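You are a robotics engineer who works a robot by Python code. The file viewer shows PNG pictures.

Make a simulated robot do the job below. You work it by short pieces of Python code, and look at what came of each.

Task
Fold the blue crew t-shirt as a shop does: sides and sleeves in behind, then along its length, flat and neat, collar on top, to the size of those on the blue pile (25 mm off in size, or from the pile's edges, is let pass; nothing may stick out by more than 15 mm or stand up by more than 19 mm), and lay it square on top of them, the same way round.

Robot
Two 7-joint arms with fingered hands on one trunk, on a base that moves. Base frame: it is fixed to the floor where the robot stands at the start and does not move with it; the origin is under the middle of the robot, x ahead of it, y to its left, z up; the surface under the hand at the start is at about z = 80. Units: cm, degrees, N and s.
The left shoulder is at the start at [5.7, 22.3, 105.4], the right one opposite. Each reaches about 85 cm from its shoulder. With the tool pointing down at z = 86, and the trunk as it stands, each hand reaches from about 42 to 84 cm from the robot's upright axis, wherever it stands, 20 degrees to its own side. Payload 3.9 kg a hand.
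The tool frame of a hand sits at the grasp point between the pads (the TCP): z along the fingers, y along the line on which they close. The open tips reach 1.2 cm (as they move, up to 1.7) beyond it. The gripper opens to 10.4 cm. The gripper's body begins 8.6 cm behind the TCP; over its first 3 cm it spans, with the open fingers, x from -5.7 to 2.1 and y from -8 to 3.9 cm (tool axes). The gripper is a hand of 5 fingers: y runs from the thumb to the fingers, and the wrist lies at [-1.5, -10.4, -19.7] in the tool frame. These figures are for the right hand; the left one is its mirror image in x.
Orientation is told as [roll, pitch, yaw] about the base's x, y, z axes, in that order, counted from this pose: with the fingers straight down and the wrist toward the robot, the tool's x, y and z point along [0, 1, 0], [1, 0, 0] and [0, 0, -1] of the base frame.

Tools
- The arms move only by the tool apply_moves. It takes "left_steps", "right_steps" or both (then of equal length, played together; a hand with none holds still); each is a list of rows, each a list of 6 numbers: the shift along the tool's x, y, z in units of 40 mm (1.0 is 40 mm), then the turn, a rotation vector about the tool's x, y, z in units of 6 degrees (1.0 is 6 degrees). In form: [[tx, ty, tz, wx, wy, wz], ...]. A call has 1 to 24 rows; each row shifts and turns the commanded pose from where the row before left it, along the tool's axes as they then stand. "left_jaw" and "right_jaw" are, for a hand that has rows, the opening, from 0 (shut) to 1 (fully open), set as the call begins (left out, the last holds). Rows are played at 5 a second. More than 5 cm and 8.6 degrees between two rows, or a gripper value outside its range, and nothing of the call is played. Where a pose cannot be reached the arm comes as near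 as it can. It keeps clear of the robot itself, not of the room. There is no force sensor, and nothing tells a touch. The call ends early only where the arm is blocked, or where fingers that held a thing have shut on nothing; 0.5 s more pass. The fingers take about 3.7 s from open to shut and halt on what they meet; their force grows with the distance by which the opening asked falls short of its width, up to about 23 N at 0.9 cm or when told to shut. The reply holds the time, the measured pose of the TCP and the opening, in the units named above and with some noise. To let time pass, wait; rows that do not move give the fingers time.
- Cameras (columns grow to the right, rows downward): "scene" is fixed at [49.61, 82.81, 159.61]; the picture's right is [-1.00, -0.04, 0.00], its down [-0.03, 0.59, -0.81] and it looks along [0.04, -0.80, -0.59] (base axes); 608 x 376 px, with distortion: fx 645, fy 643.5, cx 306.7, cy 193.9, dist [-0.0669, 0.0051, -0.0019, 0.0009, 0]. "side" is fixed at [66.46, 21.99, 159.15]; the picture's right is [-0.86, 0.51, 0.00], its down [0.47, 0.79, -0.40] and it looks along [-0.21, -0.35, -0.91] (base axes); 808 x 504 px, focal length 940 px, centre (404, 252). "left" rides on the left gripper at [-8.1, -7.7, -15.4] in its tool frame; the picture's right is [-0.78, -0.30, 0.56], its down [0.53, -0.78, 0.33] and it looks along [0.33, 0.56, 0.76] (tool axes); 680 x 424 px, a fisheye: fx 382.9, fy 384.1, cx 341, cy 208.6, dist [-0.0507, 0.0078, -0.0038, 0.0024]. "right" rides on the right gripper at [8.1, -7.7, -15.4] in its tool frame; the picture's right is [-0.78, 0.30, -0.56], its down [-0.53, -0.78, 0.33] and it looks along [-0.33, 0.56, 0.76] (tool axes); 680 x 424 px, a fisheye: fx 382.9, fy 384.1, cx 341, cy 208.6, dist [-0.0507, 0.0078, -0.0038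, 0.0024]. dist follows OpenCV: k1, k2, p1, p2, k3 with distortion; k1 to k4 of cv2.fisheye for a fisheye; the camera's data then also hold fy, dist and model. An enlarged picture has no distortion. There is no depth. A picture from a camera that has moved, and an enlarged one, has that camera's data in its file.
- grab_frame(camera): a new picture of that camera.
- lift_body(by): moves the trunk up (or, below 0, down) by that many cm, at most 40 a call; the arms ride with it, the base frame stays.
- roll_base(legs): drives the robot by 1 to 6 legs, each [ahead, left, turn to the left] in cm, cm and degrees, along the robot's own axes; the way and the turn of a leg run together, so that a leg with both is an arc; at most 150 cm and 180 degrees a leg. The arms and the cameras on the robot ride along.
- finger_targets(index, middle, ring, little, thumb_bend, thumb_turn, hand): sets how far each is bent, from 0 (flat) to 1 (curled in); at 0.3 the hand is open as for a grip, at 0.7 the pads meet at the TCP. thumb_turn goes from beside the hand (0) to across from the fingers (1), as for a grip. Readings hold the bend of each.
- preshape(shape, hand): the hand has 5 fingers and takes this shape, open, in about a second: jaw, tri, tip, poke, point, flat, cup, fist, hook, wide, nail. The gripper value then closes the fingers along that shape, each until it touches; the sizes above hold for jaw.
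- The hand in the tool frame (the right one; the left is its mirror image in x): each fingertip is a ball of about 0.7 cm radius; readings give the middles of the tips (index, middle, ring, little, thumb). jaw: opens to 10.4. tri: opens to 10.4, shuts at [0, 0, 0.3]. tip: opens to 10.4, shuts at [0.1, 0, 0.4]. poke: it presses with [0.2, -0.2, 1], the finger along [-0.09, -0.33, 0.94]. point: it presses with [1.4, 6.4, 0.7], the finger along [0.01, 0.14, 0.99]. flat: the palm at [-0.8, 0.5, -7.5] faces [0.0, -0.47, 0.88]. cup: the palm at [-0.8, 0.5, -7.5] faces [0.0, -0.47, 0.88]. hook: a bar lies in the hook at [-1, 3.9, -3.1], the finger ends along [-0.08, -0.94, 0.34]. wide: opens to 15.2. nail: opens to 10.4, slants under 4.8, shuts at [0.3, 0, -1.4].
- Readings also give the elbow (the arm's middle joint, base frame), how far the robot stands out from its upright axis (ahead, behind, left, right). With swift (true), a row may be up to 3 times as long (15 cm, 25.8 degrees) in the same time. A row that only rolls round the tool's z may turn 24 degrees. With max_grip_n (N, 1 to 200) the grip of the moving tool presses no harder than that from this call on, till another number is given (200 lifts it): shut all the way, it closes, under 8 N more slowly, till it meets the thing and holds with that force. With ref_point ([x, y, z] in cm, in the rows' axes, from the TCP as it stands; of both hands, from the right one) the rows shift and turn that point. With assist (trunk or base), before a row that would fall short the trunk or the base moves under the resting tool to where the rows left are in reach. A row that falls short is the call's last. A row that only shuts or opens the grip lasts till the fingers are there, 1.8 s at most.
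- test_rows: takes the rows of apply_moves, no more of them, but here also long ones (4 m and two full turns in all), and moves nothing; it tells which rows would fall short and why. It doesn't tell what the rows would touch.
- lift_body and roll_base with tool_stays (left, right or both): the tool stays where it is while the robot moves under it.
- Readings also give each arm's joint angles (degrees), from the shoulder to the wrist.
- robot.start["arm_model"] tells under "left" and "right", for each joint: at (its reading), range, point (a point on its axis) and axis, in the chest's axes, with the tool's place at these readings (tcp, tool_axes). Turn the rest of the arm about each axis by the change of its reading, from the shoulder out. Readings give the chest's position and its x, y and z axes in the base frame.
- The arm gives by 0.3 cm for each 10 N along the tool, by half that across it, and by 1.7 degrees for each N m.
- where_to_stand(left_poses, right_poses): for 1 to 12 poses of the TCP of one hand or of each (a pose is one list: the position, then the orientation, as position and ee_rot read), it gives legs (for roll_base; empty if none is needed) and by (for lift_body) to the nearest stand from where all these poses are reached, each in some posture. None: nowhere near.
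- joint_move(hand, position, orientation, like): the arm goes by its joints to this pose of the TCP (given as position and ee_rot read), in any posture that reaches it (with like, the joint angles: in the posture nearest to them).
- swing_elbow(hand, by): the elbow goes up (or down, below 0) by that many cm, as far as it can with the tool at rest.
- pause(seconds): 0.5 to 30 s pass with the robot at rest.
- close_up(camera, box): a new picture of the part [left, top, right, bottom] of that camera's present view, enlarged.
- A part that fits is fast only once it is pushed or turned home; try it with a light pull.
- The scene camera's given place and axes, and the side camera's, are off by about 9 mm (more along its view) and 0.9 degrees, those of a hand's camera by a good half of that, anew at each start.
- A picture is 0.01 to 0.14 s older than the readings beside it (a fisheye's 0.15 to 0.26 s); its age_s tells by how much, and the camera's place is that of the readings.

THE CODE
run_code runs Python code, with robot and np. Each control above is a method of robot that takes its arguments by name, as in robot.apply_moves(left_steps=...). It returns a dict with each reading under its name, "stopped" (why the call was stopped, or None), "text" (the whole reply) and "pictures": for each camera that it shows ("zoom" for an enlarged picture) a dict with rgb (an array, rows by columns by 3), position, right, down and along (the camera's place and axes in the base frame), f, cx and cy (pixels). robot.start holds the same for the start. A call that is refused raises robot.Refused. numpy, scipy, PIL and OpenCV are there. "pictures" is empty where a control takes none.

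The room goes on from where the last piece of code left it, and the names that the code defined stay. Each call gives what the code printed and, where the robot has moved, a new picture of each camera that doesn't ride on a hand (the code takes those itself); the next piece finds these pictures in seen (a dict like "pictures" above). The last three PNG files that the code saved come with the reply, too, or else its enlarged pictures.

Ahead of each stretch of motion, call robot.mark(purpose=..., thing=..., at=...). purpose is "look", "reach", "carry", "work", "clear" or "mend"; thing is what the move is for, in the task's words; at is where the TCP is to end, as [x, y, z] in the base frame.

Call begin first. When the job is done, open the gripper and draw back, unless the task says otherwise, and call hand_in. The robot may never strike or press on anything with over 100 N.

Request:
begin()

```text
The code runs in /workdir/runs/start0.
time_s: 0.0
left_position: [44.2, 17.61, 104.22]
left_ee_rot: [0.0, 0.2, 0.0]
left_opening: 10.38
left_shape: jaw
left_bend: [0.3, 0.3, 0.3, 0.3, 0.3, 0.97]
left_fingertips: [[-0.62, 5.75, 0.32], [1.08, 5.89, 0.37], [2.78, 5.94, 0.03], [4.42, 5.7, -1.96], [-0.03, -5.91, 0.26]]
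left_joint angles: [121.6, 51.3, -76.3, 122.7, 83.5, -96.7, 70.0]
left_elbow: [25.9, 46.6, 114.2]
right_position: [50.89, -14.48, 101.27]
right_ee_rot: [0.0, 0.2, 0.1]
right_opening: 10.38
right_shape: jaw
right_bend: [0.3, 0.3, 0.3, 0.3, 0.3, 0.97]
right_fingertips: [[0.58, 5.8, 0.3], [-1.1, 5.93, 0.37], [-2.85, 5.86, -0.05], [-4.29, 5.62, -1.93], [-0.01, -5.9, 0.24]]
right_joint angles: [109.2, 41.8, -71.8, 112.1, -108.7, 96.8, -114.1]
right_elbow: [30.9, -42.7, 110.4]
trunk travel left (down, up): [-17.8, 21.4]
robot x, y, heading: [-0.03, 0.09, -0.0]
stands out: [58.0, 42.0, 54.0, 50.0]
chest position: [1.9, 0.02, 105.98]
chest axes: [[0.9864, 0.0, -0.1642], [0.0, 1.0, -0.0002], [0.1642, 0.0002, 0.9864]]
at 0 s; pictures: scene, side
```

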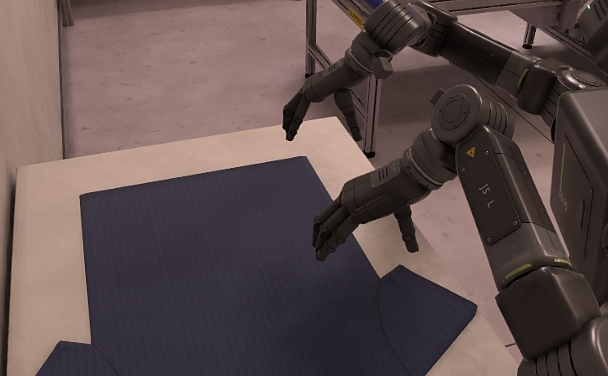

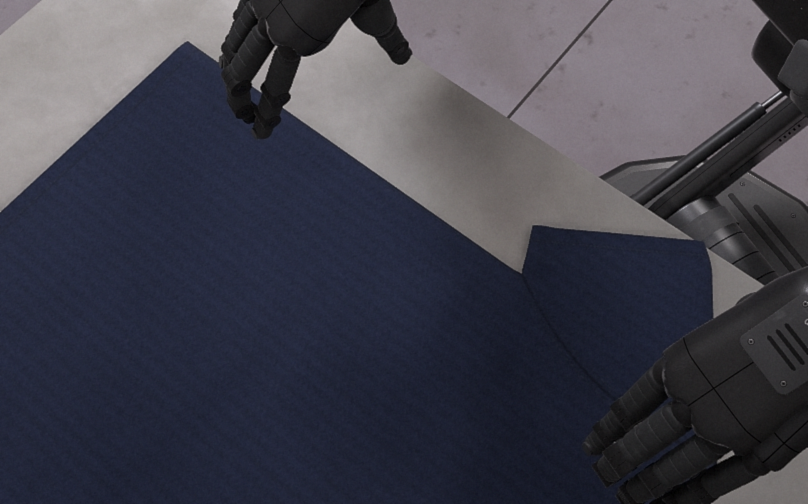

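```python
from PIL import Image
import cv2, json
print(robot.start.keys())
print(robot.start['arm_model'])
P={}
for c in ['left','right','scene','side']:
    r=robot.grab_frame(camera=c)
    p=r['pictures'][c]; P[c]=p
    print(c,{k:v for k,v in p.items() if k!='rgb'})
for c in ['left','right']:
    Image.fromarray(P[c]['rgb']).resize((1360,848),Image.LANCZOS).save(f'{c}.png')
print(r['text'])
```

```text
dict_keys(['stopped', 'text', 'time_s', 'left_position', 'left_ee_rot', 'left_opening', 'left_shape', 'left_bend', 'left_fingertips', 'left_joint angles', 'left_elbow', 'right_position', 'right_ee_rot', 'right_opening', 'right_shape', 'right_bend', 'right_fingertips', 'right_joint angles', 'right_elbow', 'trunk travel left (down, up)', 'robot x, y, heading', 'stands out', 'chest position', 'chest axes', 'pictures', 'arm_model'])
{'left': {'at': [121.58, 51.26, -76.31, 122.68, 83.49, -96.72, 69.97], 'range': [[-66.0, 170.0], [-23.0, 147.0], [-147.0, 147.0], [2.0, 144.0], [-164.0, 164.0], [-115.0, 115.0], [-172.0, 172.0]], 'point': [[3.8, 15.33, 0.04], [3.8, 22.28, 0.04], [9.03, 29.95, 3.28], [22.28, 46.62, 12.01], [25.2, 38.25, 16.38], [28.3, 19.06, 23.1], [32.27, 19.06, 19.3]], 'axis': [[0.0, -1.0, -0.0002], [-0.5252, -0.0002, 0.851], [-0.5325, -0.7799, -0.3288], [0.6674, -0.148, -0.7298], [-0.1506, 0.933, -0.3269], [-0.6489, -0.3428, -0.6793], [-0.7231, -0.0001, 0.6908]], 'slides': [False, False, False, False, False, False, False], 'tcp': [41.8, 17.56, 5.33], 'tool_axes': [[-0.0002, 1.0, -0.0001], [0.9868, 0.0003, 0.1618], [0.1618, 0.0, -0.9868]]}, 'right': {'at': [109.19, 41.8, -71.78, 112.06, -108.68, 96.76, -114.15], 'range': [[-66.0, 170.0], [-23.0, 147.0], [-147.0, 147.0], [2.0, 144.0], [-164.0, 164.0], [-115.0, 115.0], [-172.0, 172.0]], 'point': [[3.8, -15.38, 0.04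], [3.8, -22.33, 0.03], [10.72, -28.88, 2.45], [27.84, -42.75, 9.11], [31.39, -34.68, 13.57], [35.38, -16.04, 21.28], [39.36, -16.03, 17.49]], 'axis': [[0.0, -1.0, -0.0002], [0.3303, 0.0002, -0.9439], [0.7037, -0.6665, 0.2461], [-0.5104, -0.2332, 0.8277], [0.1938, 0.9065, 0.375], [-0.6302, 0.408, -0.6606], [0.7238, 0.0009, -0.69]], 'slides': [False, False, False, False, False, False, False], 'tcp': [48.89, -14.52, 3.52], 'tool_axes': [[-0.0015, 1.0, -0.0003], [0.9866, 0.0015, 0.1629], [0.1629, -0.0001, -0.9866]]}}
left {'position': array([ 36.67,   9.51, 119.62]), 'right': array([-0.2982, -0.7765, -0.555 ]), 'down': array([-0.7779,  0.5347, -0.3302]), 'along': array([ 0.5531,  0.3333, -0.7635]), 'f': 382.9, 'cx': 341.0, 'cy': 208.6, 'fy': 384.1, 'dist': array([-0.0507,  0.0078, -0.0038,  0.0024]), 'model': 'fisheye', 'age_s': 0.256}
right {'position': array([ 43.2 ,  -6.3 , 116.67]), 'right': array([ 0.2982, -0.7752,  0.5569]), 'down': array([-0.7771, -0.536 , -0.3301]), 'along': array([ 0.5544, -0.3343, -0.7622]), 'f': 382.9, 'cx': 341.0, 'cy': 208.6, 'fy': 384.1, 'dist': array([-0.0507,  0.0078, -0.0038,  0.0024]), 'model': 'fisheye', 'age_s': 0.222}
scene {'position': array([ 49.61,  82.81, 159.61]), 'right': array([-0.999 , -0.0441,  0.    ]), 'down': array([-0.0261,  0.5924, -0.8052]), 'along': array([ 0.0355, -0.8045, -0.593 ]), 'f': 645.0, 'cx': 306.7, 'cy': 193.9, 'fy': 643.5, 'dist': array([-0.0669,  0.0051, -0.0019,  0.0009,  0.    ]), 'model': 'radial', 'age_s': 0.095}
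side {'position': array([ 66.46,  21.99, 159.15]), 'right': array([-0.8587,  0.5124,  0.    ]), 'down': array([ 0.4686,  0.7852, -0.4049]), 'along': array([-0.2075, -0.3477, -0.9144]), 'f': 940.5, 'cx': 404.0, 'cy': 252.0, 'age_s': 0.124}
taken
at 0 s; pictures: left.png, right.png
```

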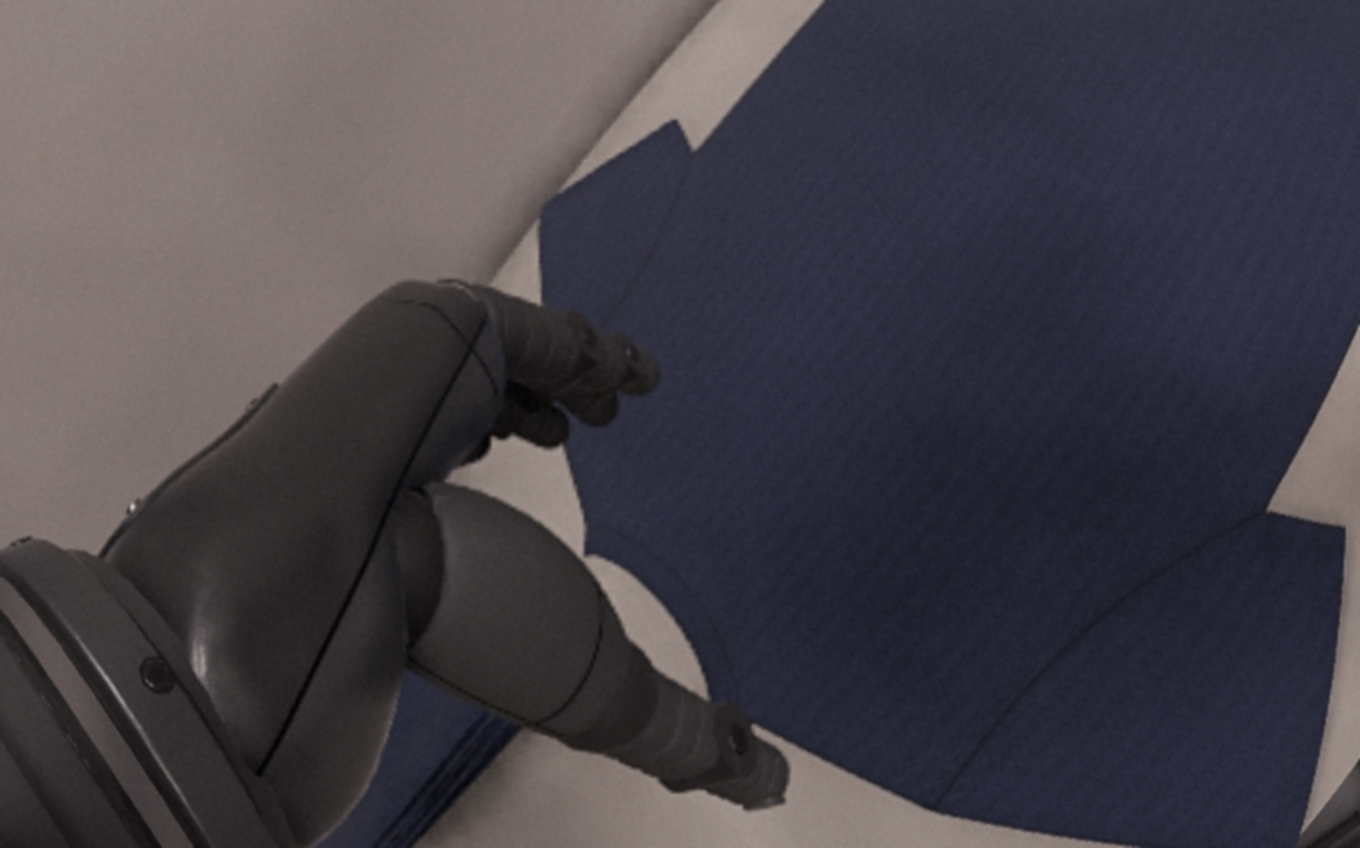

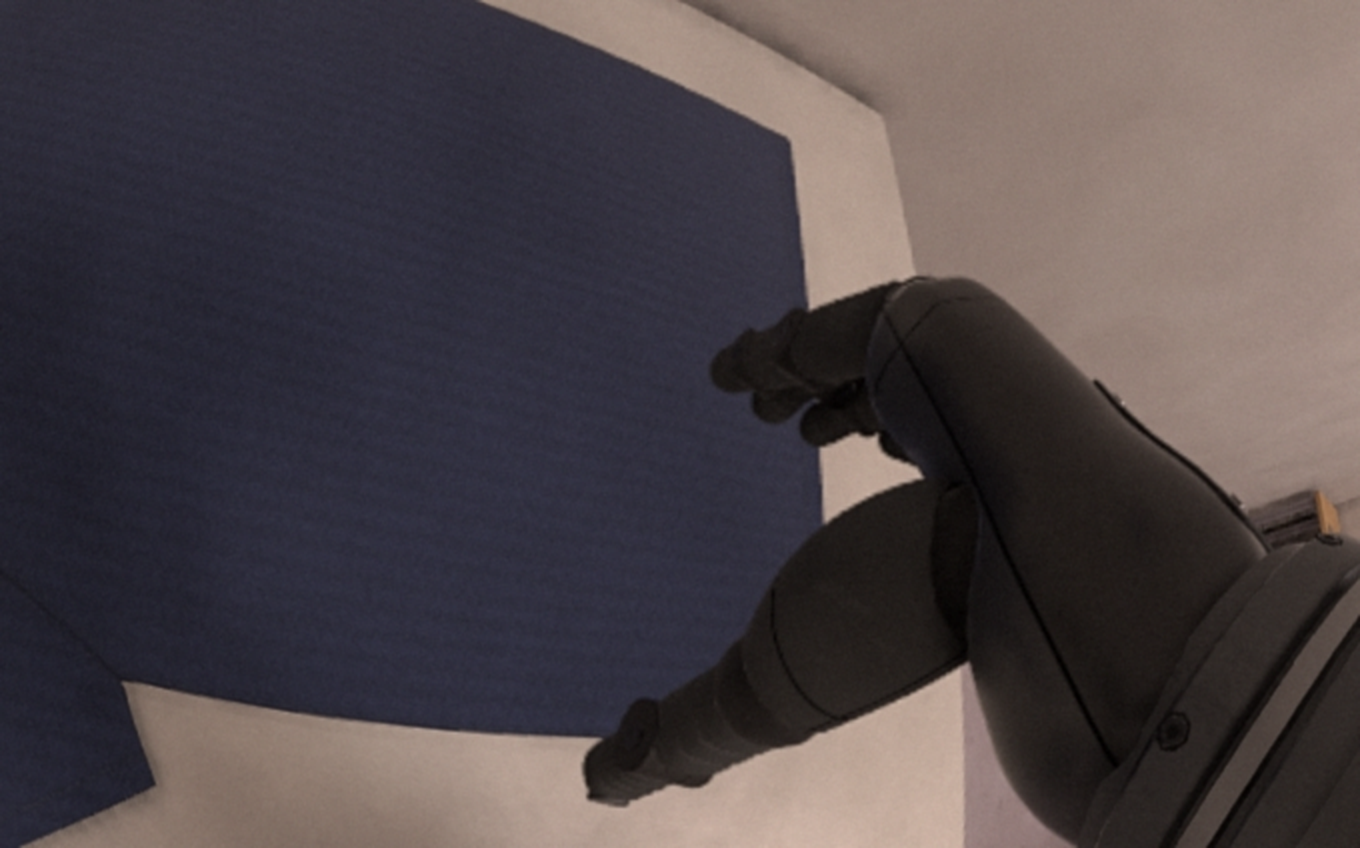

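```python
from scipy.spatial.transform import Rotation as Rot
from PIL import ImageDraw
def proj(p,X):
    X=np.asarray(X,float); d=X-p['position']
    x=d@p['right']; y=d@p['down']; z=d@p['along']
    fx=p['f']; fy=p.get('fy',fx); m=p.get('model')
    if m=='fisheye':
        r=np.hypot(x,y); th=np.arctan2(r,z); k=p['dist']
        td=th*(1+k[0]*th**2+k[1]*th**4+k[2]*th**6+k[3]*th**8)
        s=td/np.maximum(r,1e-9); u=x*s; v=y*s
        bad=th>1.3
    else:
        bad=z<1; z=np.where(bad,1,z)
        u=x/z; v=y/z
        if m=='radial':
            k=p['dist']; r2=u*u+v*v; bad=bad|(r2>1.0)
            c=1+k[0]*r2+k[1]*r2*r2+k[4]*r2**3
            u,v=u*c+2*k[2]*u*v+k[3]*(r2+2*u*u), v*c+k[2]*(r2+2*v*v)+2*k[3]*u*v
    U=np.where(bad,-1e4,u*fx+p['cx']); V=np.where(bad,-1e4,v*fy+p['cy'])
    return np.stack([U,V],-1)
def ray(p,uv):
    fx=p['f']; fy=p.get('fy',fx); m=p.get('model')
    K=np.array([[fx,0,p['cx']],[0,fy,p['cy']],[0,0,1.]])
    a=np.array(uv,float).reshape(-1,1,2)
    if m=='fisheye': n=cv2.fisheye.undistortPoints(a,K,np.array(p['dist'],float))
    elif m=='radial': n=cv2.undistortPoints(a,K,np.array(p['dist'],float))
    else: n=(a-[p['cx'],p['cy']])/[fx,fy]
    n=n.reshape(-1,2)
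    d=n[:,:1]*p['right']+n[:,1:]*p['down']+p['along']
    return d/np.linalg.norm(d,axis=1,keepdims=True)
def hit(p,uv,z=80.):
    d=ray(p,uv); t=(z-p['position'][2])/d[:,2]
    return p['position']+d*t[:,None]
def tri(obs):
    A=np.zeros((3,3)); b=np.zeros(3); L=[]
    for p,uv in obs:
        d=ray(p,uv)[0]; M=np.eye(3)-np.outer(d,d); A+=M; b+=M@p['position']; L.append((M,p['position']))
    X=np.linalg.solve(A,b)
    return X,[round(float(np.linalg.norm(M@(X-o))),2) for M,o in L]
def ortho(p,z=80.,xr=(15,105),yr=(-50,85),s=8,grid=True,gain=1.0):
    # picture: up = +x, left = +y
    xs=np.arange(xr[1],xr[0],-1/s); ys=np.arange(yr[1],yr[0],-1/s)
    Xg,Yg=np.meshgrid(xs,ys,indexing='ij')
    uv=proj(p,np.stack([Xg,Yg,np.full_like(Xg,z)],-1)).astype(np.float32)
    im=cv2.remap(np.ascontiguousarray(p['rgb']),uv[...,0],uv[...,1],cv2.INTER_CUBIC)
    im=np.clip(im.astype(float)*gain,0,255).astype(np.uint8)
    if grid:
        st=10 if s<12 else 5
        ov=im.copy()
        for x in range(int(np.ceil(xr[0]/st)*st),int(xr[1])+1,st):
            r=int(round((xr[1]-x)*s)); cv2.line(ov,(0,r),(im.shape[1],r),(255,255,0),1)
        for y in range(int(np.ceil(yr[0]/st)*st),int(yr[1])+1,st):
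            c=int(round((yr[1]-y)*s)); cv2.line(ov,(c,0),(c,im.shape[0]),(255,255,0),1)
        im=cv2.addWeighted(ov,0.25,im,0.75,0)
        for x in range(int(np.ceil(xr[0]/st)*st),int(xr[1])+1,st):
            cv2.putText(im,str(x),(2,int((xr[1]-x)*s)-2),0,0.4,(255,255,0),1)
        for y in range(int(np.ceil(yr[0]/st)*st),int(yr[1])+1,st):
            cv2.putText(im,str(y),(int((yr[1]-y)*s)+2,12),0,0.4,(255,255,0),1)
    return im
def save(im,n): Image.fromarray(im).save(n)
save(ortho(P['left'],gain=1.5),'o_left.png'); save(ortho(P['right'],gain=1.5),'o_right.png')
save(np.vstack([ortho(P['scene'],gain=1.5,s=6),ortho(P['side'],gain=1.5,s=6)]),'o_fix.png')
```

```text
at 0 s; pictures: o_left.png, o_right.png, o_fix.png
```

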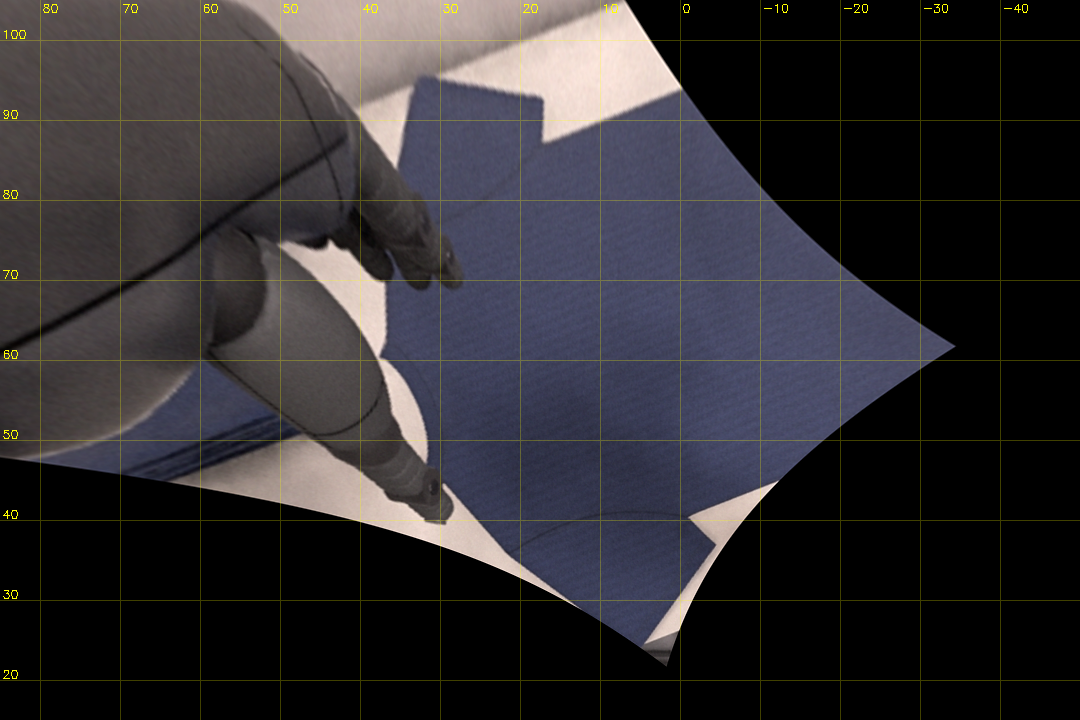

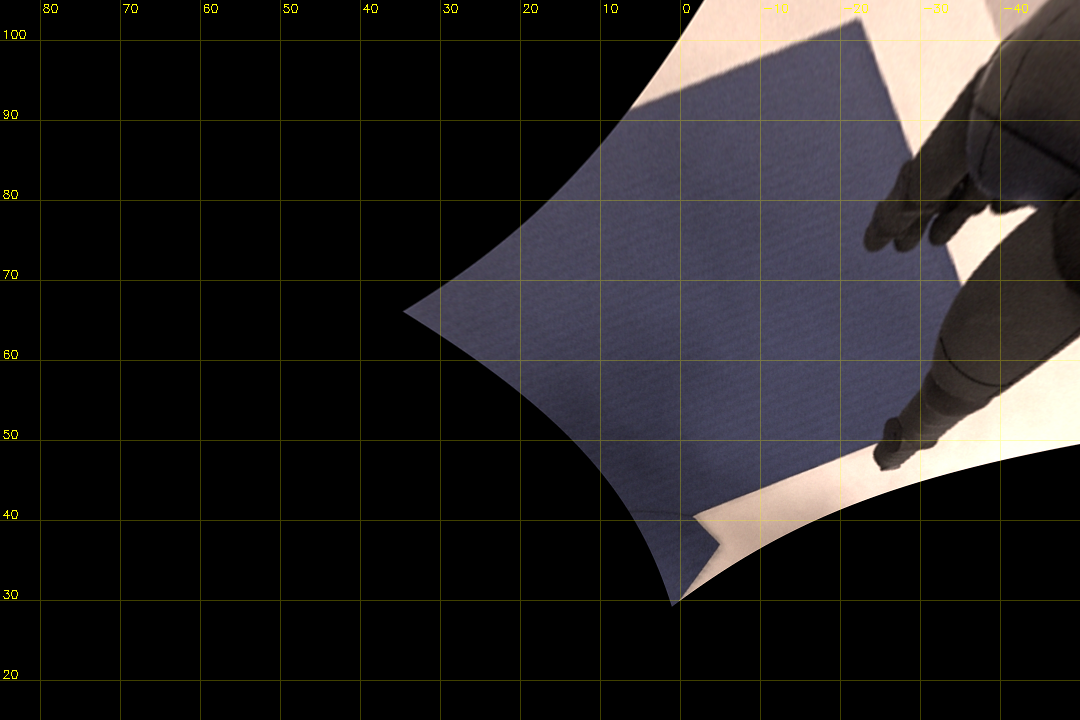

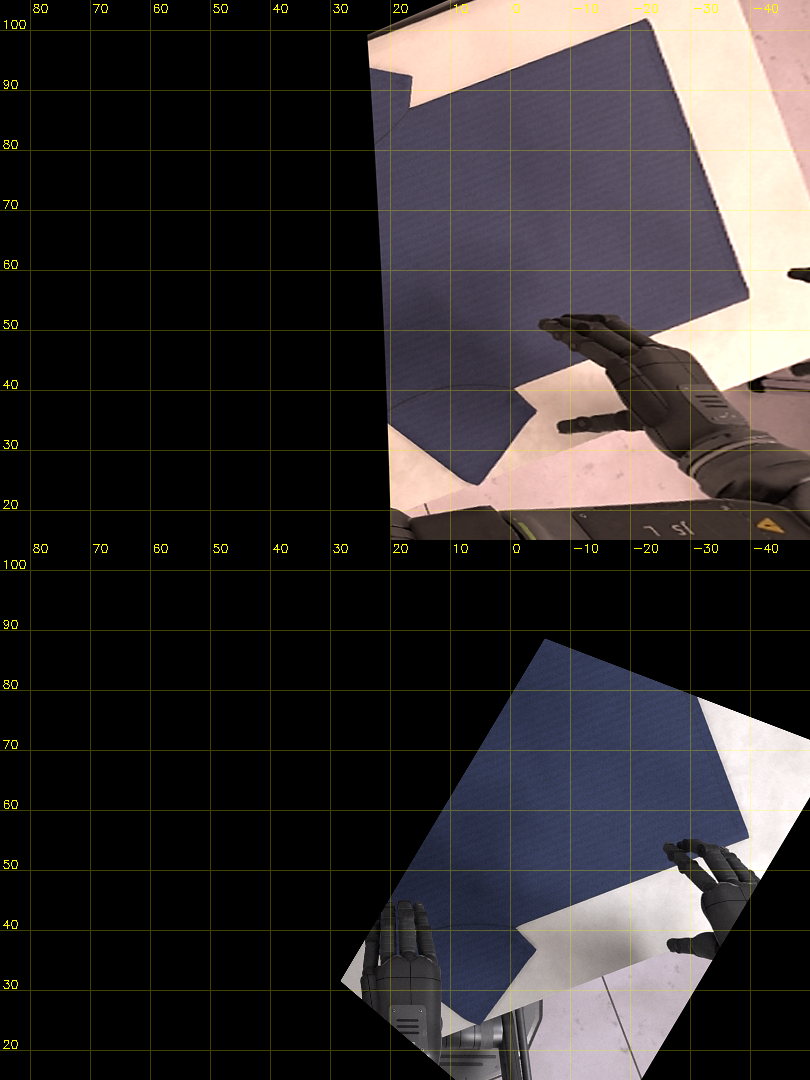

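```python
r=robot.close_up(camera='left',box=[260,230,420,390]); z1=r['pictures']['zoom']
r=robot.close_up(camera='left',box=[150,310,300,424]); z2=r['pictures']['zoom']
r=robot.close_up(camera='side',box=[560,60,808,330]); z3=r['pictures']['zoom']
print({k:v for k,v in z1.items() if k!='rgb'}, z1['rgb'].shape)
def g(im,k=1.6): return np.clip(im.astype(float)*k,0,255).astype(np.uint8)
save(g(z1['rgb'],1.8),'a.png'); save(g(z2['rgb'],1.8),'b.png'); save(g(z3['rgb']),'c.png')
```

```text
{'position': array([ 36.67,   9.51, 119.62]), 'right': array([-0.2982, -0.7765, -0.555 ]), 'down': array([-0.7779,  0.5347, -0.3302]), 'along': array([ 0.5531,  0.3333, -0.7635]), 'f': 1440.0, 'cx': 344.0, 'cy': -80.5, 'age_s': 0.256} (680, 680, 3)
at 0 s; pictures: a.png, b.png, c.png
```

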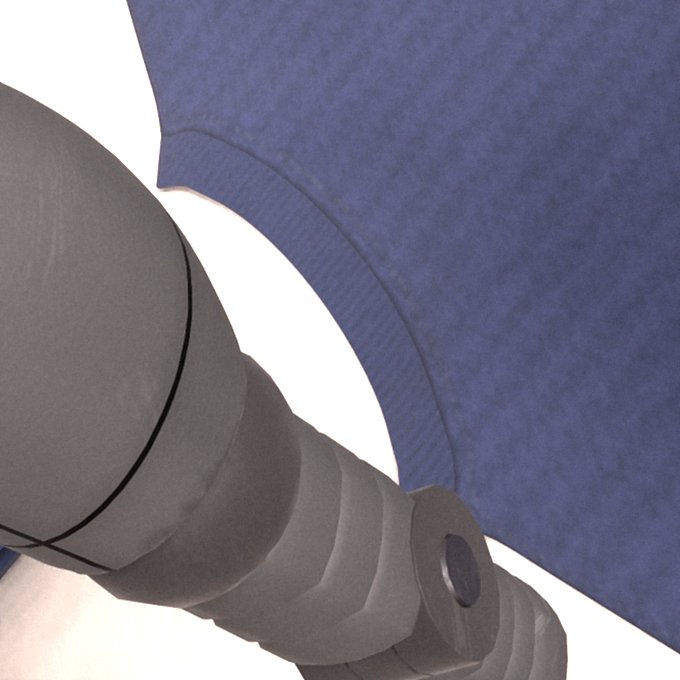

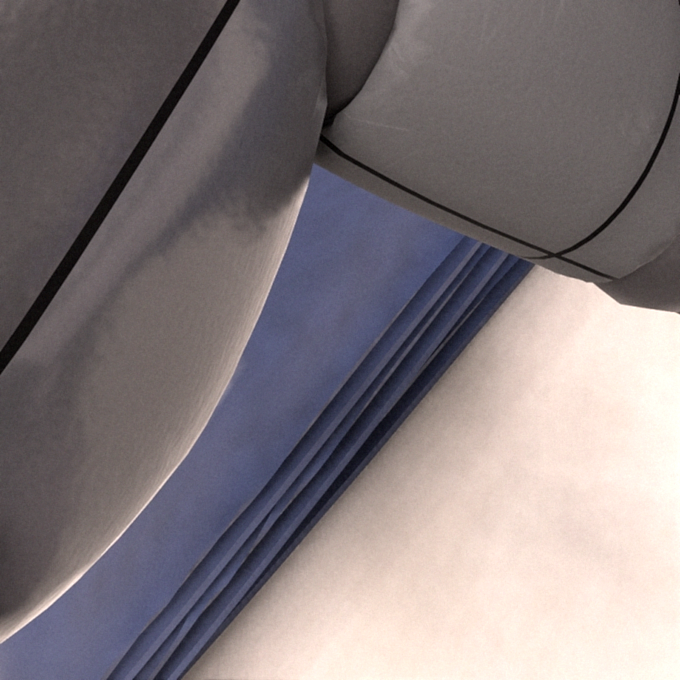

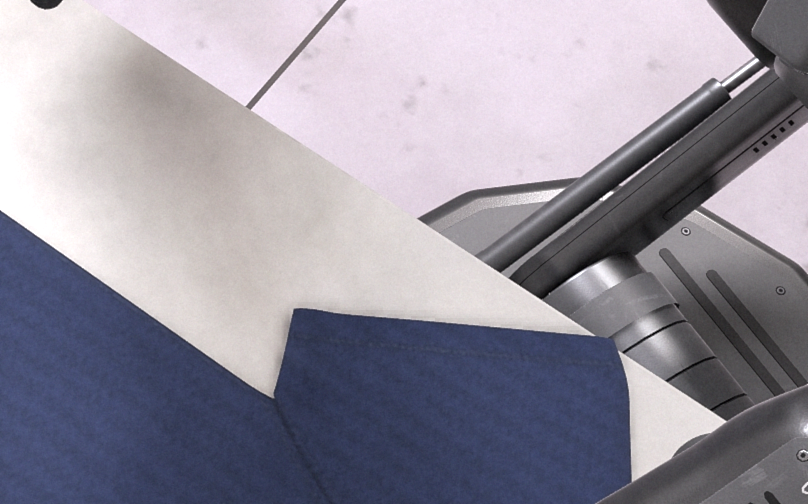

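```python
S=P['scene']; D=P['side']; Lc=P['left']; Rc=P['right']
pts={
'hem_near':[(S,(305.5,155.5)),(D,(188,41))],
'hem_far':[(S,(79.5,195)),(Rc,(790/2,139/2))],
'pit_near':[(S,(380,278)),(D,(522,273)),(Lc,(1268/2,511/2)),(Rc,(123/2,681/2))],
'cuff_near_lo':[(S,(400,264.5)),(D,(533,225.5)),(Lc,(1345/2,528/2)),(Rc,(155/2,785/2))],
'pit_far':[(S,(91,344)),(Lc,(693/2,153/2))],
'cuff_far_lo':[(S,(60,341)),(Lc,(678/2,119/2))],
}
for k,o in pts.items():
    print(k,np.round(tri(o)[0],1),tri(o)[1],[np.round(hit(p,uv,80.3)[0][:2],1).tolist() for p,uv in o])
e=hit(D,[(420,62),(750,280)]); print('table edge side',e, np.degrees(np.arctan2(-(e[1]-e[0])[0],(e[1]-e[0])[1])))
e=hit(S,[(335,117),(17,167),(470,305)]); print('table corners scene',e)
e=hit(Rc,[(883/2,115/2),(690/2,0)]); print('far edge',e)
e=hit(Lc,[(720/2,0),(495/2,275/2)]); print('far edge',e)
e=hit(z2,[(532,265),(185,679)]); print('pile base',e, np.degrees(np.arctan2(-(e[1]-e[0])[0],(e[1]-e[0])[1])))
```

```text
hem_near [ 55.3 -39.6  80.2] [0.06, 0.06] [[55.3, -39.4], [55.4, -39.4]]
hem_far [101.7 -22.2  80.6] [0.16, 0.16] [[101.7, -22.3], [102.4, -22.4]]
pit_near [40.3 -1.3 79.2] [0.1, 0.33, 0.06, 0.32] [[40.3, -0.3], [40.4, -0.7], [40.2, -1.0], [40.6, -1.7]]
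cuff_near_lo [36.7 -4.7 79.5] [0.28, 0.27, 0.19, 0.31] [[36.6, -4.0], [36.9, -4.2], [36.9, -4.3], [37.0, -5.0]]
pit_far [86.7 17.2 80.3] [0.12, 0.12] [[86.8, 17.1], [86.6, 17.3]]
cuff_far_lo [92.  16.9 80.3] [0.09, 0.09] [[92.1, 16.8], [91.8, 16.9]]
table edge side [[ 36.34627712 -25.31443478  80.        ]
 [ 22.93554553  10.38671779  80.        ]] 20.588117448453204
table corners scene [[ 48.77315807 -57.77998606  80.        ]
 [119.66660365 -32.40836904  80.        ]
 [ 25.3341964    5.41527018  80.        ]]
far edge [[121.01720538 -32.32617209  80.        ]
 [111.92152866  -7.22355764  80.        ]]
far edge [[104.6684184    6.86573131  80.        ]
 [ 91.77693639  39.77654667  80.        ]]
pile base [[50.72448414 47.21990137 80.        ]
 [42.31638243 70.23351838 80.        ]] 20.069944675405356
at 0 s; pictures: none, as the robot has not moved
```

```python
TH=20.4
cT,sT=np.cos(np.radians(TH)),np.sin(np.radians(TH))
RT=np.array([[cT,-sT,0],[sT,cT,0],[0,0,1]])
def T2B(p): return RT@np.array(p,float)
def B2T(p): return np.array(p,float)@RT
def pose(u,v,z,yaw=0,pitch=0,roll=0):
    R=Rot.from_matrix(RT)*Rot.from_euler('xyz',[roll,pitch,yaw],degrees=True)
    return list(np.round(T2B([u,v,z]),2))+list(np.round(R.as_euler('xyz',degrees=True),2))
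def wts(L,R):
    kw={}
    if L: kw['left_poses']=[[float(a) for a in p] for p in L]
    if R: kw['right_poses']=[[float(a) for a in p] for p in R]
    r=robot.where_to_stand(**kw); return r
r=wts([pose(82,5,81)],[pose(85,-53,81)]); print(r)
for u in [70,80,90,100,110]:
    print(u,wts([pose(u,22,81)],None)['text'])
for u in [45,40,35,30]:
    print(u,wts([pose(u,22,81)],None)['text'])
```

```text
{'stopped': None, 'text': 'legs: [[30.0, -15.0, 0.0], [0.0, 0.0, 30.0]]\nby: 10.0', 'legs': [[30.0, -15.0, 0.0], [0.0, 0.0, 30.0]], 'by': 10.0, 'pictures': {}}
70 legs: []
by: 0.0
80 legs: [[7.5, 0.0, 0.0]]
by: 0.0
90 legs: [[7.5, 15.0, 0.0], [0.0, 0.0, -15.0]]
by: 0.0
100 legs: [[0.0, 22.5, 0.0], [0.0, 0.0, -60.0]]
by: 0.0
110 legs: None
by: None
45 legs: []
by: 10.0
40 legs: []
by: 10.0
35 legs: []
by: 20.0
30 legs: []
by: 20.0
at 0 s; pictures: scene, side
```

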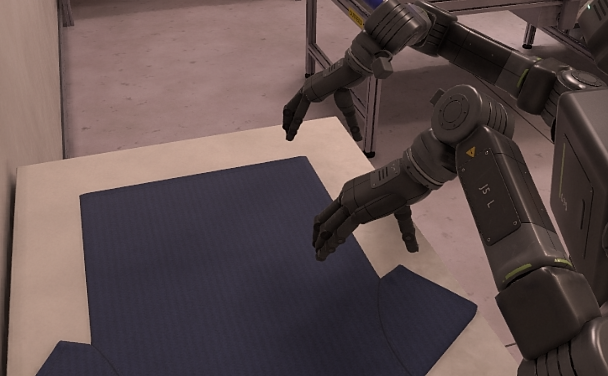

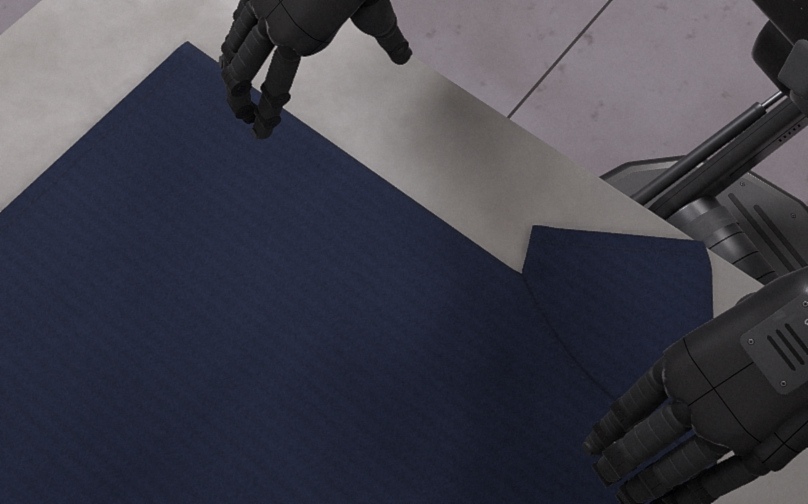

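```python
AM=robot.start['arm_model']
from scipy.optimize import least_squares
R0=np.array([[0,1,0],[1,0,0],[0,0,-1.]]).T
def eul2R(e): return Rot.from_euler('xyz',e,degrees=True).as_matrix()@R0
def R2eul(R): return Rot.from_matrix(R@R0.T).as_euler('xyz',degrees=True)
def rodr(a,t):
    K=np.array([[0,-a[2],a[1]],[a[2],0,-a[0]],[-a[1],a[0],0]])
    return np.eye(3)+np.sin(t)*K+(1-np.cos(t))*K@K
AMn={h:dict(at=np.array(AM[h]['at']),pt=np.array(AM[h]['point']),ax=np.array(AM[h]['axis'])/np.linalg.norm(AM[h]['axis'],axis=1,keepdims=True),tcp=np.array(AM[h]['tcp']),R=Rot.from_matrix(np.array(AM[h]['tool_axes']).T).as_matrix(),rg=np.array(AM[h]['range'])) for h in AM}
def fk(h,q,full=False):
    m=AMn[h]; R=np.eye(3); t=np.zeros(3); ps=[]; axs=[]
    for i in range(7):
        ps.append(R@m['pt'][i]+t); axs.append(R@m['ax'][i])
        Ri=rodr(m['ax'][i],np.radians(q[i]-m['at'][i])); ti=m['pt'][i]-Ri@m['pt'][i]
        t=R@ti+t; R=R@Ri
    p=R@m['tcp']+t; Rt=R@m['R']
    return (p,Rt,np.array(ps),np.array(axs)) if full else (p,Rt)
def ik(h,p,R,q0,it=60,marg=3):
    m=AMn[h]; q=np.array(q0,float); lo=m['rg'][:,0]+marg; hi=m['rg'][:,1]-marg
    for k in range(it):
        pp,RR,ps,axs=fk(h,q,True)
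        e=np.r_[p-pp,20*Rot.from_matrix(R@RR.T).as_rotvec()]
        if np.linalg.norm(e)<0.03: break
        J=np.vstack([np.cross(axs,pp-ps).T,20*axs.T])
        free=np.ones(7,bool)
        for _ in range(3):
            Jf=J*free; dq=np.degrees(Jf.T@np.linalg.solve(Jf@Jf.T+1.0*np.eye(6),e))
            blk=((q<=lo+1e-6)&(dq<0))|((q>=hi-1e-6)&(dq>0))
            if not blk.any(): break
            free&=~blk
        mx=np.abs(dq).max()
        if mx>15: dq*=15/mx
        q=np.clip(q+dq,lo,hi)
    return q,np.linalg.norm(e)
C0=np.array(robot.start['chest position']); CR0=np.array(robot.start['chest axes']).T
def reach(h,p,e,dz=0,q0=None,C=None,CR=None):
    C=C0+[0,0,dz] if C is None else C; CR=CR0 if CR is None else CR
    return ik(h,CR.T@(np.array(p)-C),CR.T@eul2R(e),AMn[h]['at'] if q0 is None else q0)
for dz in [-8,0,10,20]:
  for y,yaw in [(30,0),(30,-30),(15,0)]:
    ok=[x for x in range(20,95,2) if reach('left',[x,y,81],[0,0,yaw],dz)[1]<0.1]
    print(dz,y,yaw,ok[:1],ok[-1:])
r=robot.close_up(camera='scene',box=[440,40,608,376]); save(g(r['pictures']['zoom']['rgb'],2),'a.png')
r=robot.close_up(camera='side',box=[600,0,808,300]); save(g(r['pictures']['zoom']['rgb'],1.8),'b.png')
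```

```text
-8 30 0 [40] [78]
-8 30 -30 [34] [74]
-8 15 0 [40] [78]
0 30 0 [40] [78]
0 30 -30 [34] [74]
0 15 0 [40] [78]
10 30 0 [34] [76]
10 30 -30 [28] [72]
10 15 0 [36] [76]
20 30 0 [20] [72]
20 30 -30 [20] [70]
20 15 0 [20] [74]
at 0 s; pictures: a.png, b.png
```

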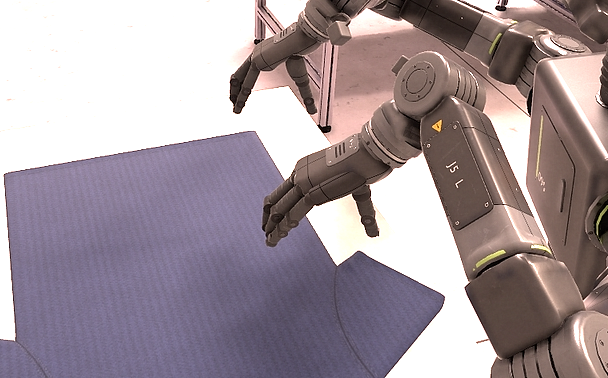

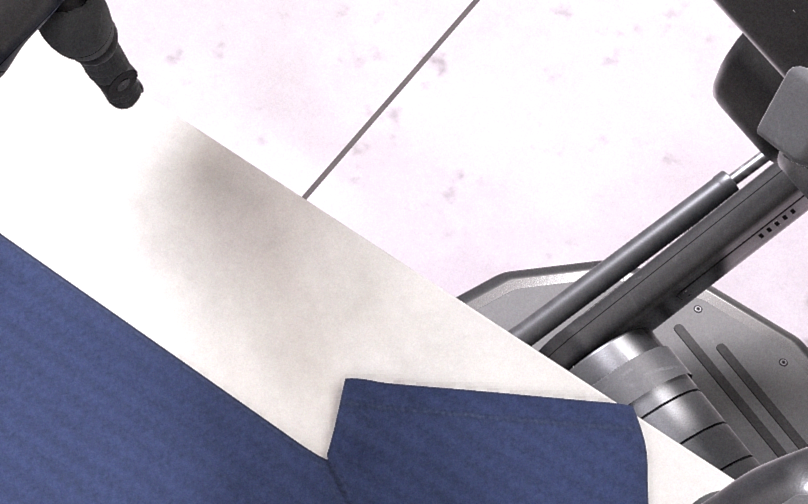

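```python
maskL=np.zeros((424,680),np.uint8)
cv2.fillPoly(maskL,[np.array([(0,265),(50,270),(195,138),(238,135),(335,178),(335,205),(295,228),(305,285),(400,378),(395,408),(260,368),(203,345),(192,392),(155,424),(0,424)])],1)
def camL(p,R,h='left'):
    sg=1 if h=='left' else -1
    base=P[h]; p0=np.array(robot.start[h+'_position']); Rs=eul2R(robot.start[h+'_ee_rot'])
    c=dict(base); M=R@Rs.T
    c['position']=p+M@(base['position']-p0)
    for k in ['right','down','along']: c[k]=M@base[k]
    return c
def vis(c,X,h='left'):
    uv=proj(c,X); ok=(uv[:,0]>5)&(uv[:,0]<675)&(uv[:,1]>5)&(uv[:,1]<419)
    i=np.clip(uv.astype(int),[0,0],[679,423]); m=maskL if h=='left' else maskL[:,::-1]
    return ok&(m[i[:,1],i[:,0]]==0)
G=np.array([T2B([u,v,83]) for u in np.linspace(62,98,10) for v in np.linspace(22,62,10)])
G2=np.array([T2B([u,v,80]) for u,v in [(70,14),(55,14),(84,8),(101,-3),(87,-14)]])
res=[]
for x in [40,46,52]:
  for y in [25,32,40,48]:
    for z in [104,112]:
      for yaw in [20,35,50]:
        p=np.array([x,y,z],float); c=camL(p,eul2R([0,0,yaw]))
        f=vis(c,G).mean()
        if f>0.97: res.append((x,y,z,yaw,f,vis(c,G2).sum(),round(reach('left',p,[0,0,yaw])[1],2)))
for a in res: print(a)
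```

```text
at 0 s; pictures: none, as the robot has not moved
```

```python
res=[]
for x in [40,46,52]:
  for y in [18,25,32,40,48]:
    for z in [104,112]:
      for yaw in [20,35,50,65]:
       for roll in [0,15]:
        p=np.array([x,y,z],float); c=camL(p,eul2R([roll,0,yaw]))
        f=vis(c,G).mean()
        res.append((round(f,2),x,y,z,yaw,roll,int(vis(c,G2).sum())))
res.sort(reverse=True)
for a in res[:40]: print(a, round(reach('left',a[1:4],[a[5],0,a[4]])[1],2))
```

```text
(np.float64(1.0), 52, 48, 112, 65, 15, 2) 0.0
(np.float64(0.99), 46, 48, 112, 50, 15, 3) 0.0
(np.float64(0.98), 52, 48, 112, 50, 15, 3) 0.0
(np.float64(0.98), 40, 48, 112, 65, 0, 2) 2.17
(np.float64(0.97), 52, 40, 112, 65, 15, 3) 0.0
(np.float64(0.97), 40, 48, 112, 35, 15, 3) 0.0
(np.float64(0.96), 46, 48, 112, 65, 15, 2) 0.0
(np.float64(0.96), 46, 48, 112, 35, 15, 3) 0.01
(np.float64(0.95), 46, 40, 112, 50, 15, 3) 0.0
(np.float64(0.94), 46, 48, 112, 65, 0, 3) 0.0
(np.float64(0.94), 40, 48, 112, 50, 15, 3) 1.52
(np.float64(0.94), 40, 40, 112, 65, 0, 3) 2.03
(np.float64(0.94), 40, 40, 112, 35, 15, 3) 0.0
(np.float64(0.94), 40, 32, 112, 65, 0, 4) 0.56
(np.float64(0.93), 52, 40, 112, 50, 15, 3) 0.0
(np.float64(0.93), 46, 40, 112, 65, 15, 3) 0.0
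(np.float64(0.93), 40, 48, 112, 50, 0, 4) 0.07
(np.float64(0.93), 40, 25, 112, 65, 0, 3) 0.0
(np.float64(0.93), 40, 18, 112, 65, 0, 4) 0.0
(np.float64(0.92), 52, 32, 112, 65, 15, 3) 0.0
(np.float64(0.91), 46, 40, 112, 65, 0, 3) 0.0
(np.float64(0.91), 40, 40, 112, 50, 15, 3) 1.37
(np.float64(0.9), 52, 48, 112, 65, 0, 2) 0.0
(np.float64(0.9), 52, 48, 104, 65, 15, 1) 0.0
(np.float64(0.9), 46, 48, 104, 65, 0, 2) 0.02
(np.float64(0.89), 52, 48, 112, 35, 15, 3) 0.01
(np.float64(0.89), 46, 32, 112, 50, 15, 3) 0.0
(np.float64(0.89), 40, 48, 112, 20, 15, 3) 0.0
(np.float64(0.88), 46, 48, 104, 50, 15, 3) 0.01
(np.float64(0.88), 46, 32, 112, 65, 15, 3) 0.02
(np.float64(0.88), 46, 18, 112, 65, 15, 4) 0.01
(np.float64(0.88), 40, 32, 112, 50, 15, 3) 0.02
(np.float64(0.87), 52, 25, 112, 65, 15, 3) 0.01
(np.float64(0.87), 46, 48, 112, 50, 0, 4) 0.02
(np.float64(0.87), 46, 40, 104, 65, 0, 3) 0.0
(np.float64(0.87), 46, 32, 112, 65, 0, 4) 0.0
(np.float64(0.87), 46, 25, 112, 65, 15, 3) 0.01
(np.float64(0.86), 52, 48, 104, 50, 15, 3) 0.0
(np.float64(0.86), 52, 18, 112, 65, 15, 4) 0.01
(np.float64(0.86), 46, 48, 112, 20, 15, 3) 0.01
at 0 s; pictures: none, as the robot has not moved
```

```python
from scipy.spatial.transform import Slerp
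CMD={h:(np.array(robot.start[h+'_position'],float),eul2R([0,0,0])) for h in ['left','right']}
LAST=robot.start
def upd(r):
    global LAST
    LAST=r
def meas(h,r=None):
    r=r or LAST
    return np.array(r[h+'_position'],float),eul2R(r[h+'_ee_rot'])
def rows_from(start,poses):
    p,R=start; rows=[]
    for p2,R2 in poses:
        t=R.T@(np.array(p2)-p)/4.; w=np.degrees(Rot.from_matrix(R.T@R2).as_rotvec())/6.
        rows.append([float(round(a,4)) for a in np.r_[t,w]]); p,R=np.array(p2),R2
    return rows
def ease(n,k=0.25):
    t=np.linspace(0,1,401); v=np.minimum(1,np.minimum(t,1-t)/k+0.15); s=np.r_[0,np.cumsum((v[1:]+v[:-1])/2)]; s/=s[-1]
    return np.interp(np.arange(1,n+1)/n,t,s)
def line(a,b,n,k=0.25):
    sl=Slerp([0,1],Rot.from_matrix([a[1],b[1]]))
    return [(a[0]+(np.array(b[0])-a[0])*s,sl(min(s,1)).as_matrix()) for s in ease(n,k)]
def show(r):
    print('t',r['time_s'],'stopped',r['stopped'])
    for h in ['left','right']:
        p,R=meas(h,r)
        print(h,'T',np.round(B2T(p),2),'rotT',np.round(R2eul(RT.T@R),1),'open',r[h+'_opening'],'err',np.round(p-CMD[h][0],2),'q',r[h+'_joint angles'])
    print('base',r['robot x, y, heading'],'chest',r['chest position'],np.round(np.degrees(np.arcsin(-r['chest axes'][0][2])),1))
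def play(L=None,Rr=None,test=False,**kw):
    a={}
    if L is not None: a['left_steps']=rows_from(CMD['left'],L)
    if Rr is not None: a['right_steps']=rows_from(CMD['right'],Rr)
    if test:
        r=robot.test_rows(**a); print(r['text']); return r
    r=robot.apply_moves(**a,**kw); upd(r)
    if L is not None: CMD['left']=(np.array(L[-1][0]),L[-1][1])
    if Rr is not None: CMD['right']=(np.array(Rr[-1][0]),Rr[-1][1])
    show(r); return r
def snap(c):
    return robot.grab_frame(camera=c)['pictures'][c]
def toT(p):
    q=dict(p)
    for k in ['position','right','down','along']: q[k]=B2T(p[k])
    return q
tgt=(np.array([46,44,112.]),eul2R([15,0,45]))
L=line(CMD['left'],tgt,11)
play(L,test=True)
```

```text
every row is in reach
left fingertips at the last pose, as now bent (base frame): [[50.4, 47.7, 111.6], [49.3, 49.0, 112.0], [48.3, 50.1, 112.8], [47.4, 50.6, 115.0], [41.7, 39.8, 111.9]]
at 0 s; pictures: scene, side
```

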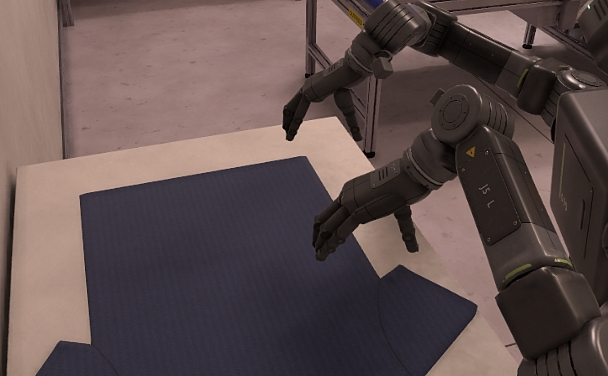

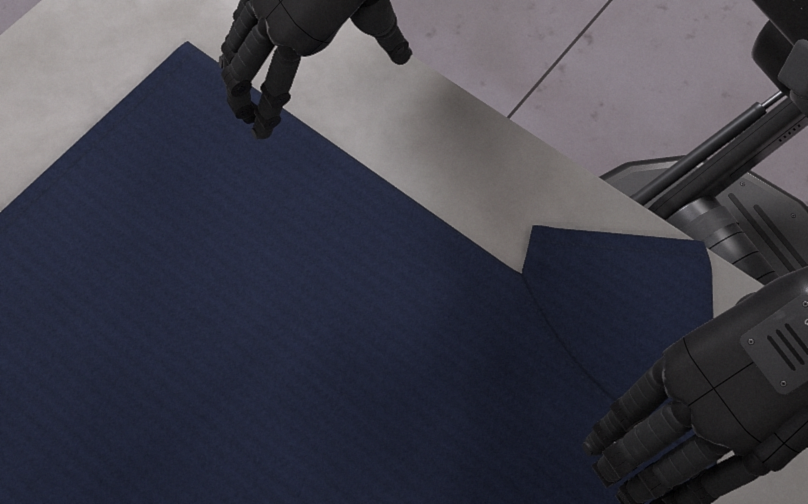

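```python
robot.mark(purpose='look',thing='blue pile',at=[46,44,112])
r=play(L)
V1=snap('left')
save(cv2.resize(g(V1['rgb'],1.5),(1360,848),interpolation=cv2.INTER_CUBIC),'a.png')
save(ortho(toT(V1),z=83,xr=(45,110),yr=(-10,80),s=12,gain=1.5),'b.png')
```

```text
t 3.2 stopped None
left T [ 58.39  25.13 112.09] rotT [15.   0.4 24.5] open 10.38 err [-0.03 -0.09  0.09] q [147.2, 59.0, -105.6, 94.8, 73.8, -115.5, 59.2]
right T [ 42.68 -31.25 101.28] rotT [ -0.1   0.2 -20.3] open 10.38 err [0.   0.07 0.01] q [109.1, 41.8, -71.9, 112.0, -108.7, 96.7, -114.2]
base [-0.03, 0.09, -0.0] chest [1.86, 0.08, 106.04] 9.4
at 3 s; pictures: scene, side, a.png, b.png
```

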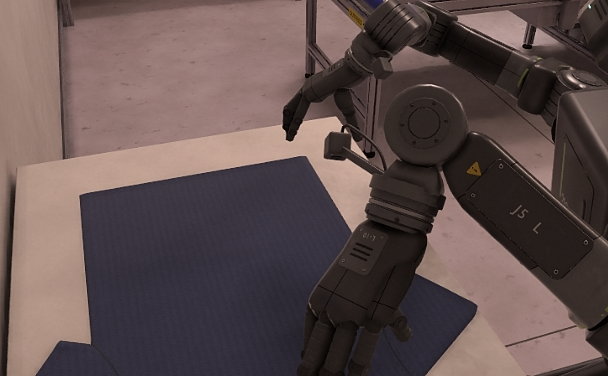

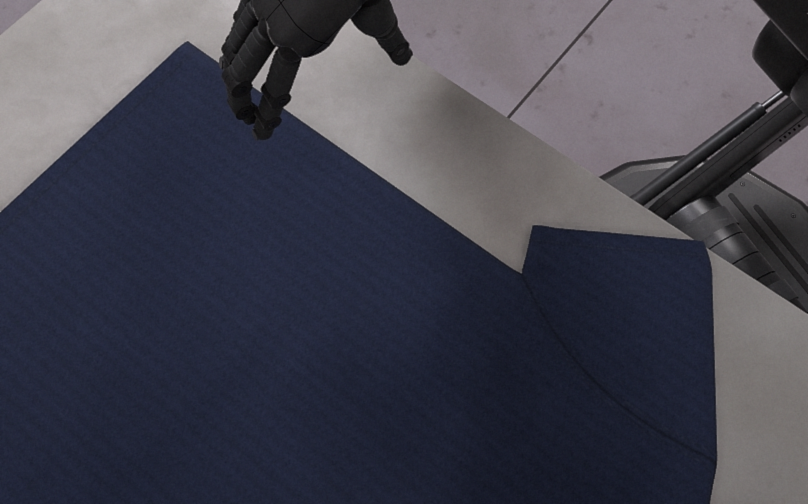

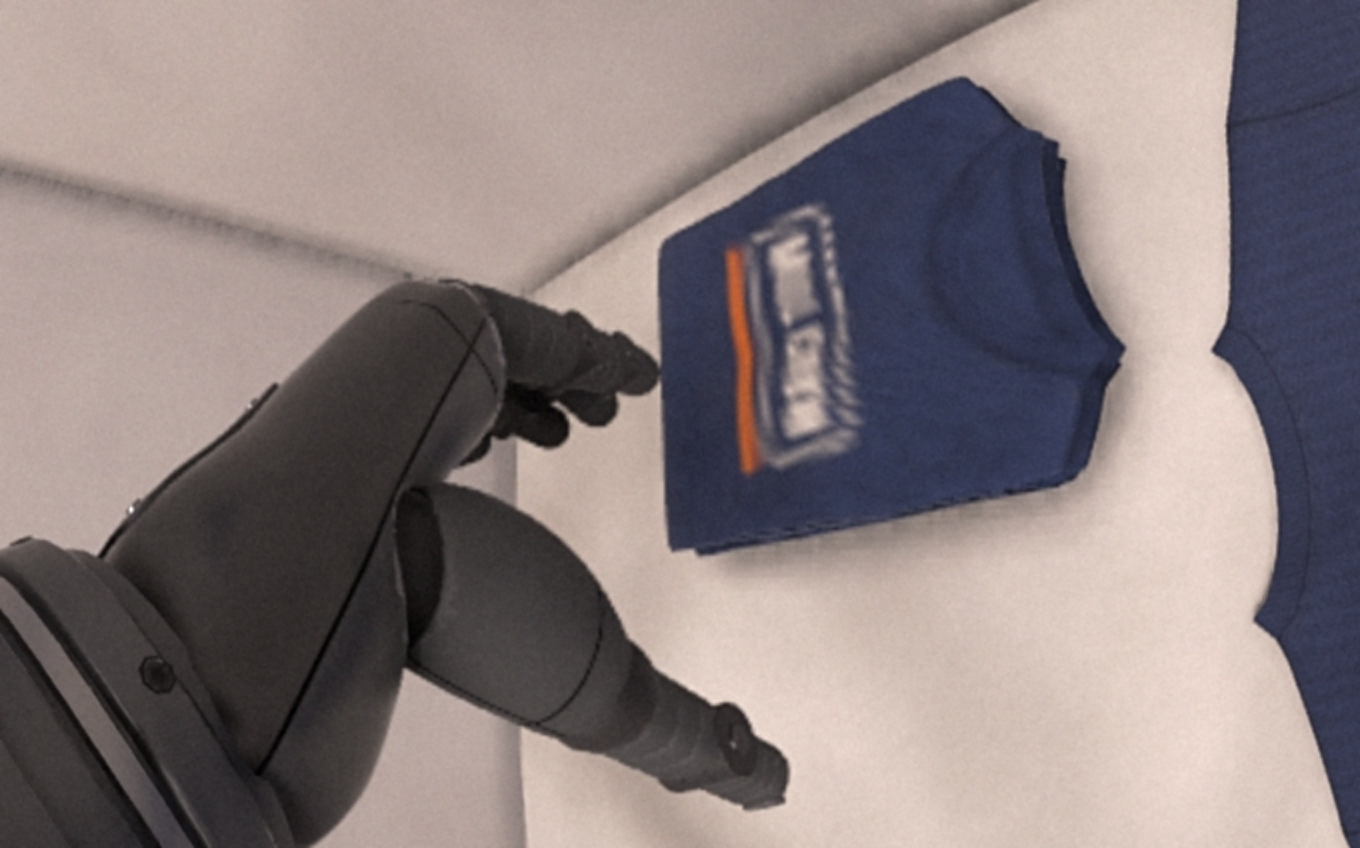

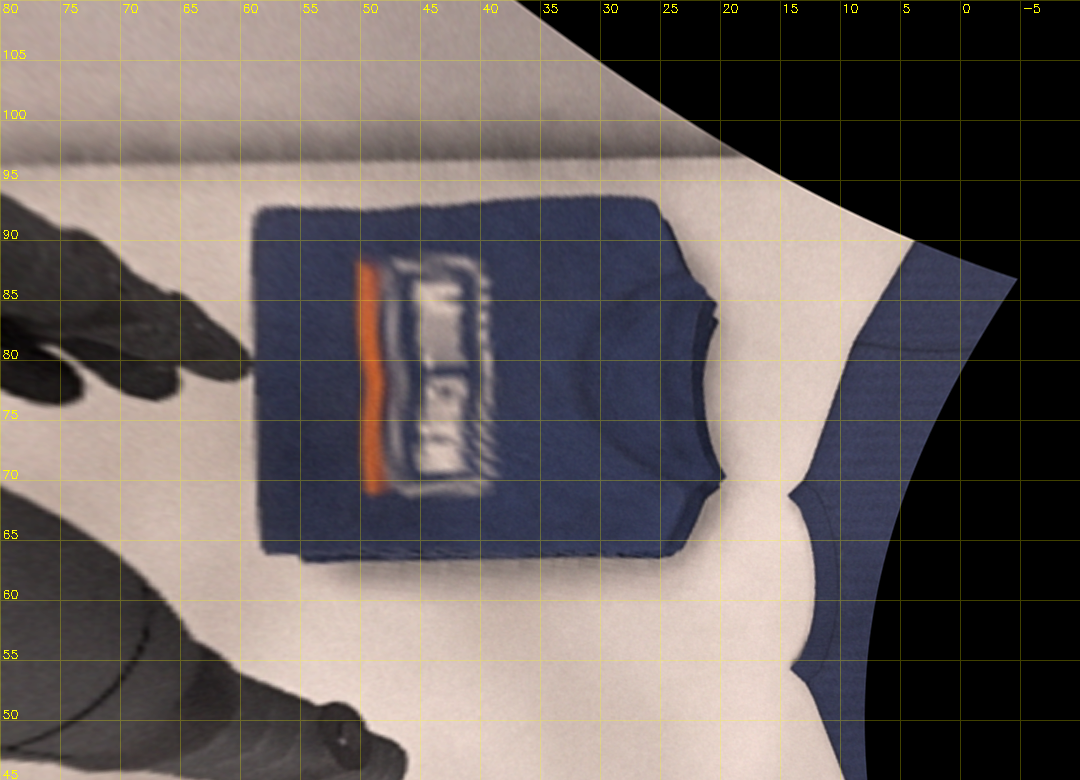

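```python
def zoom(c,box): return robot.close_up(camera=c,box=box)['pictures']['zoom']
Z1=zoom('left',[315,25,580,290]); Z2=zoom('left',[320,220,420,300]); Z3=zoom('left',[470,150,590,270])
save(g(Z1['rgb'],1.6),'a.png'); save(g(Z2['rgb'],1.8),'b.png'); save(g(Z3['rgb'],1.8),'c.png')
print(Z1['rgb'].shape,Z2['rgb'].shape,Z3['rgb'].shape, B2T(V1['position']))
```

```text
(680, 680, 3) (680, 680, 3) (680, 680, 3) [ 56.50644451  11.19559862 124.89      ]
at 3 s; pictures: a.png, b.png, c.png
```

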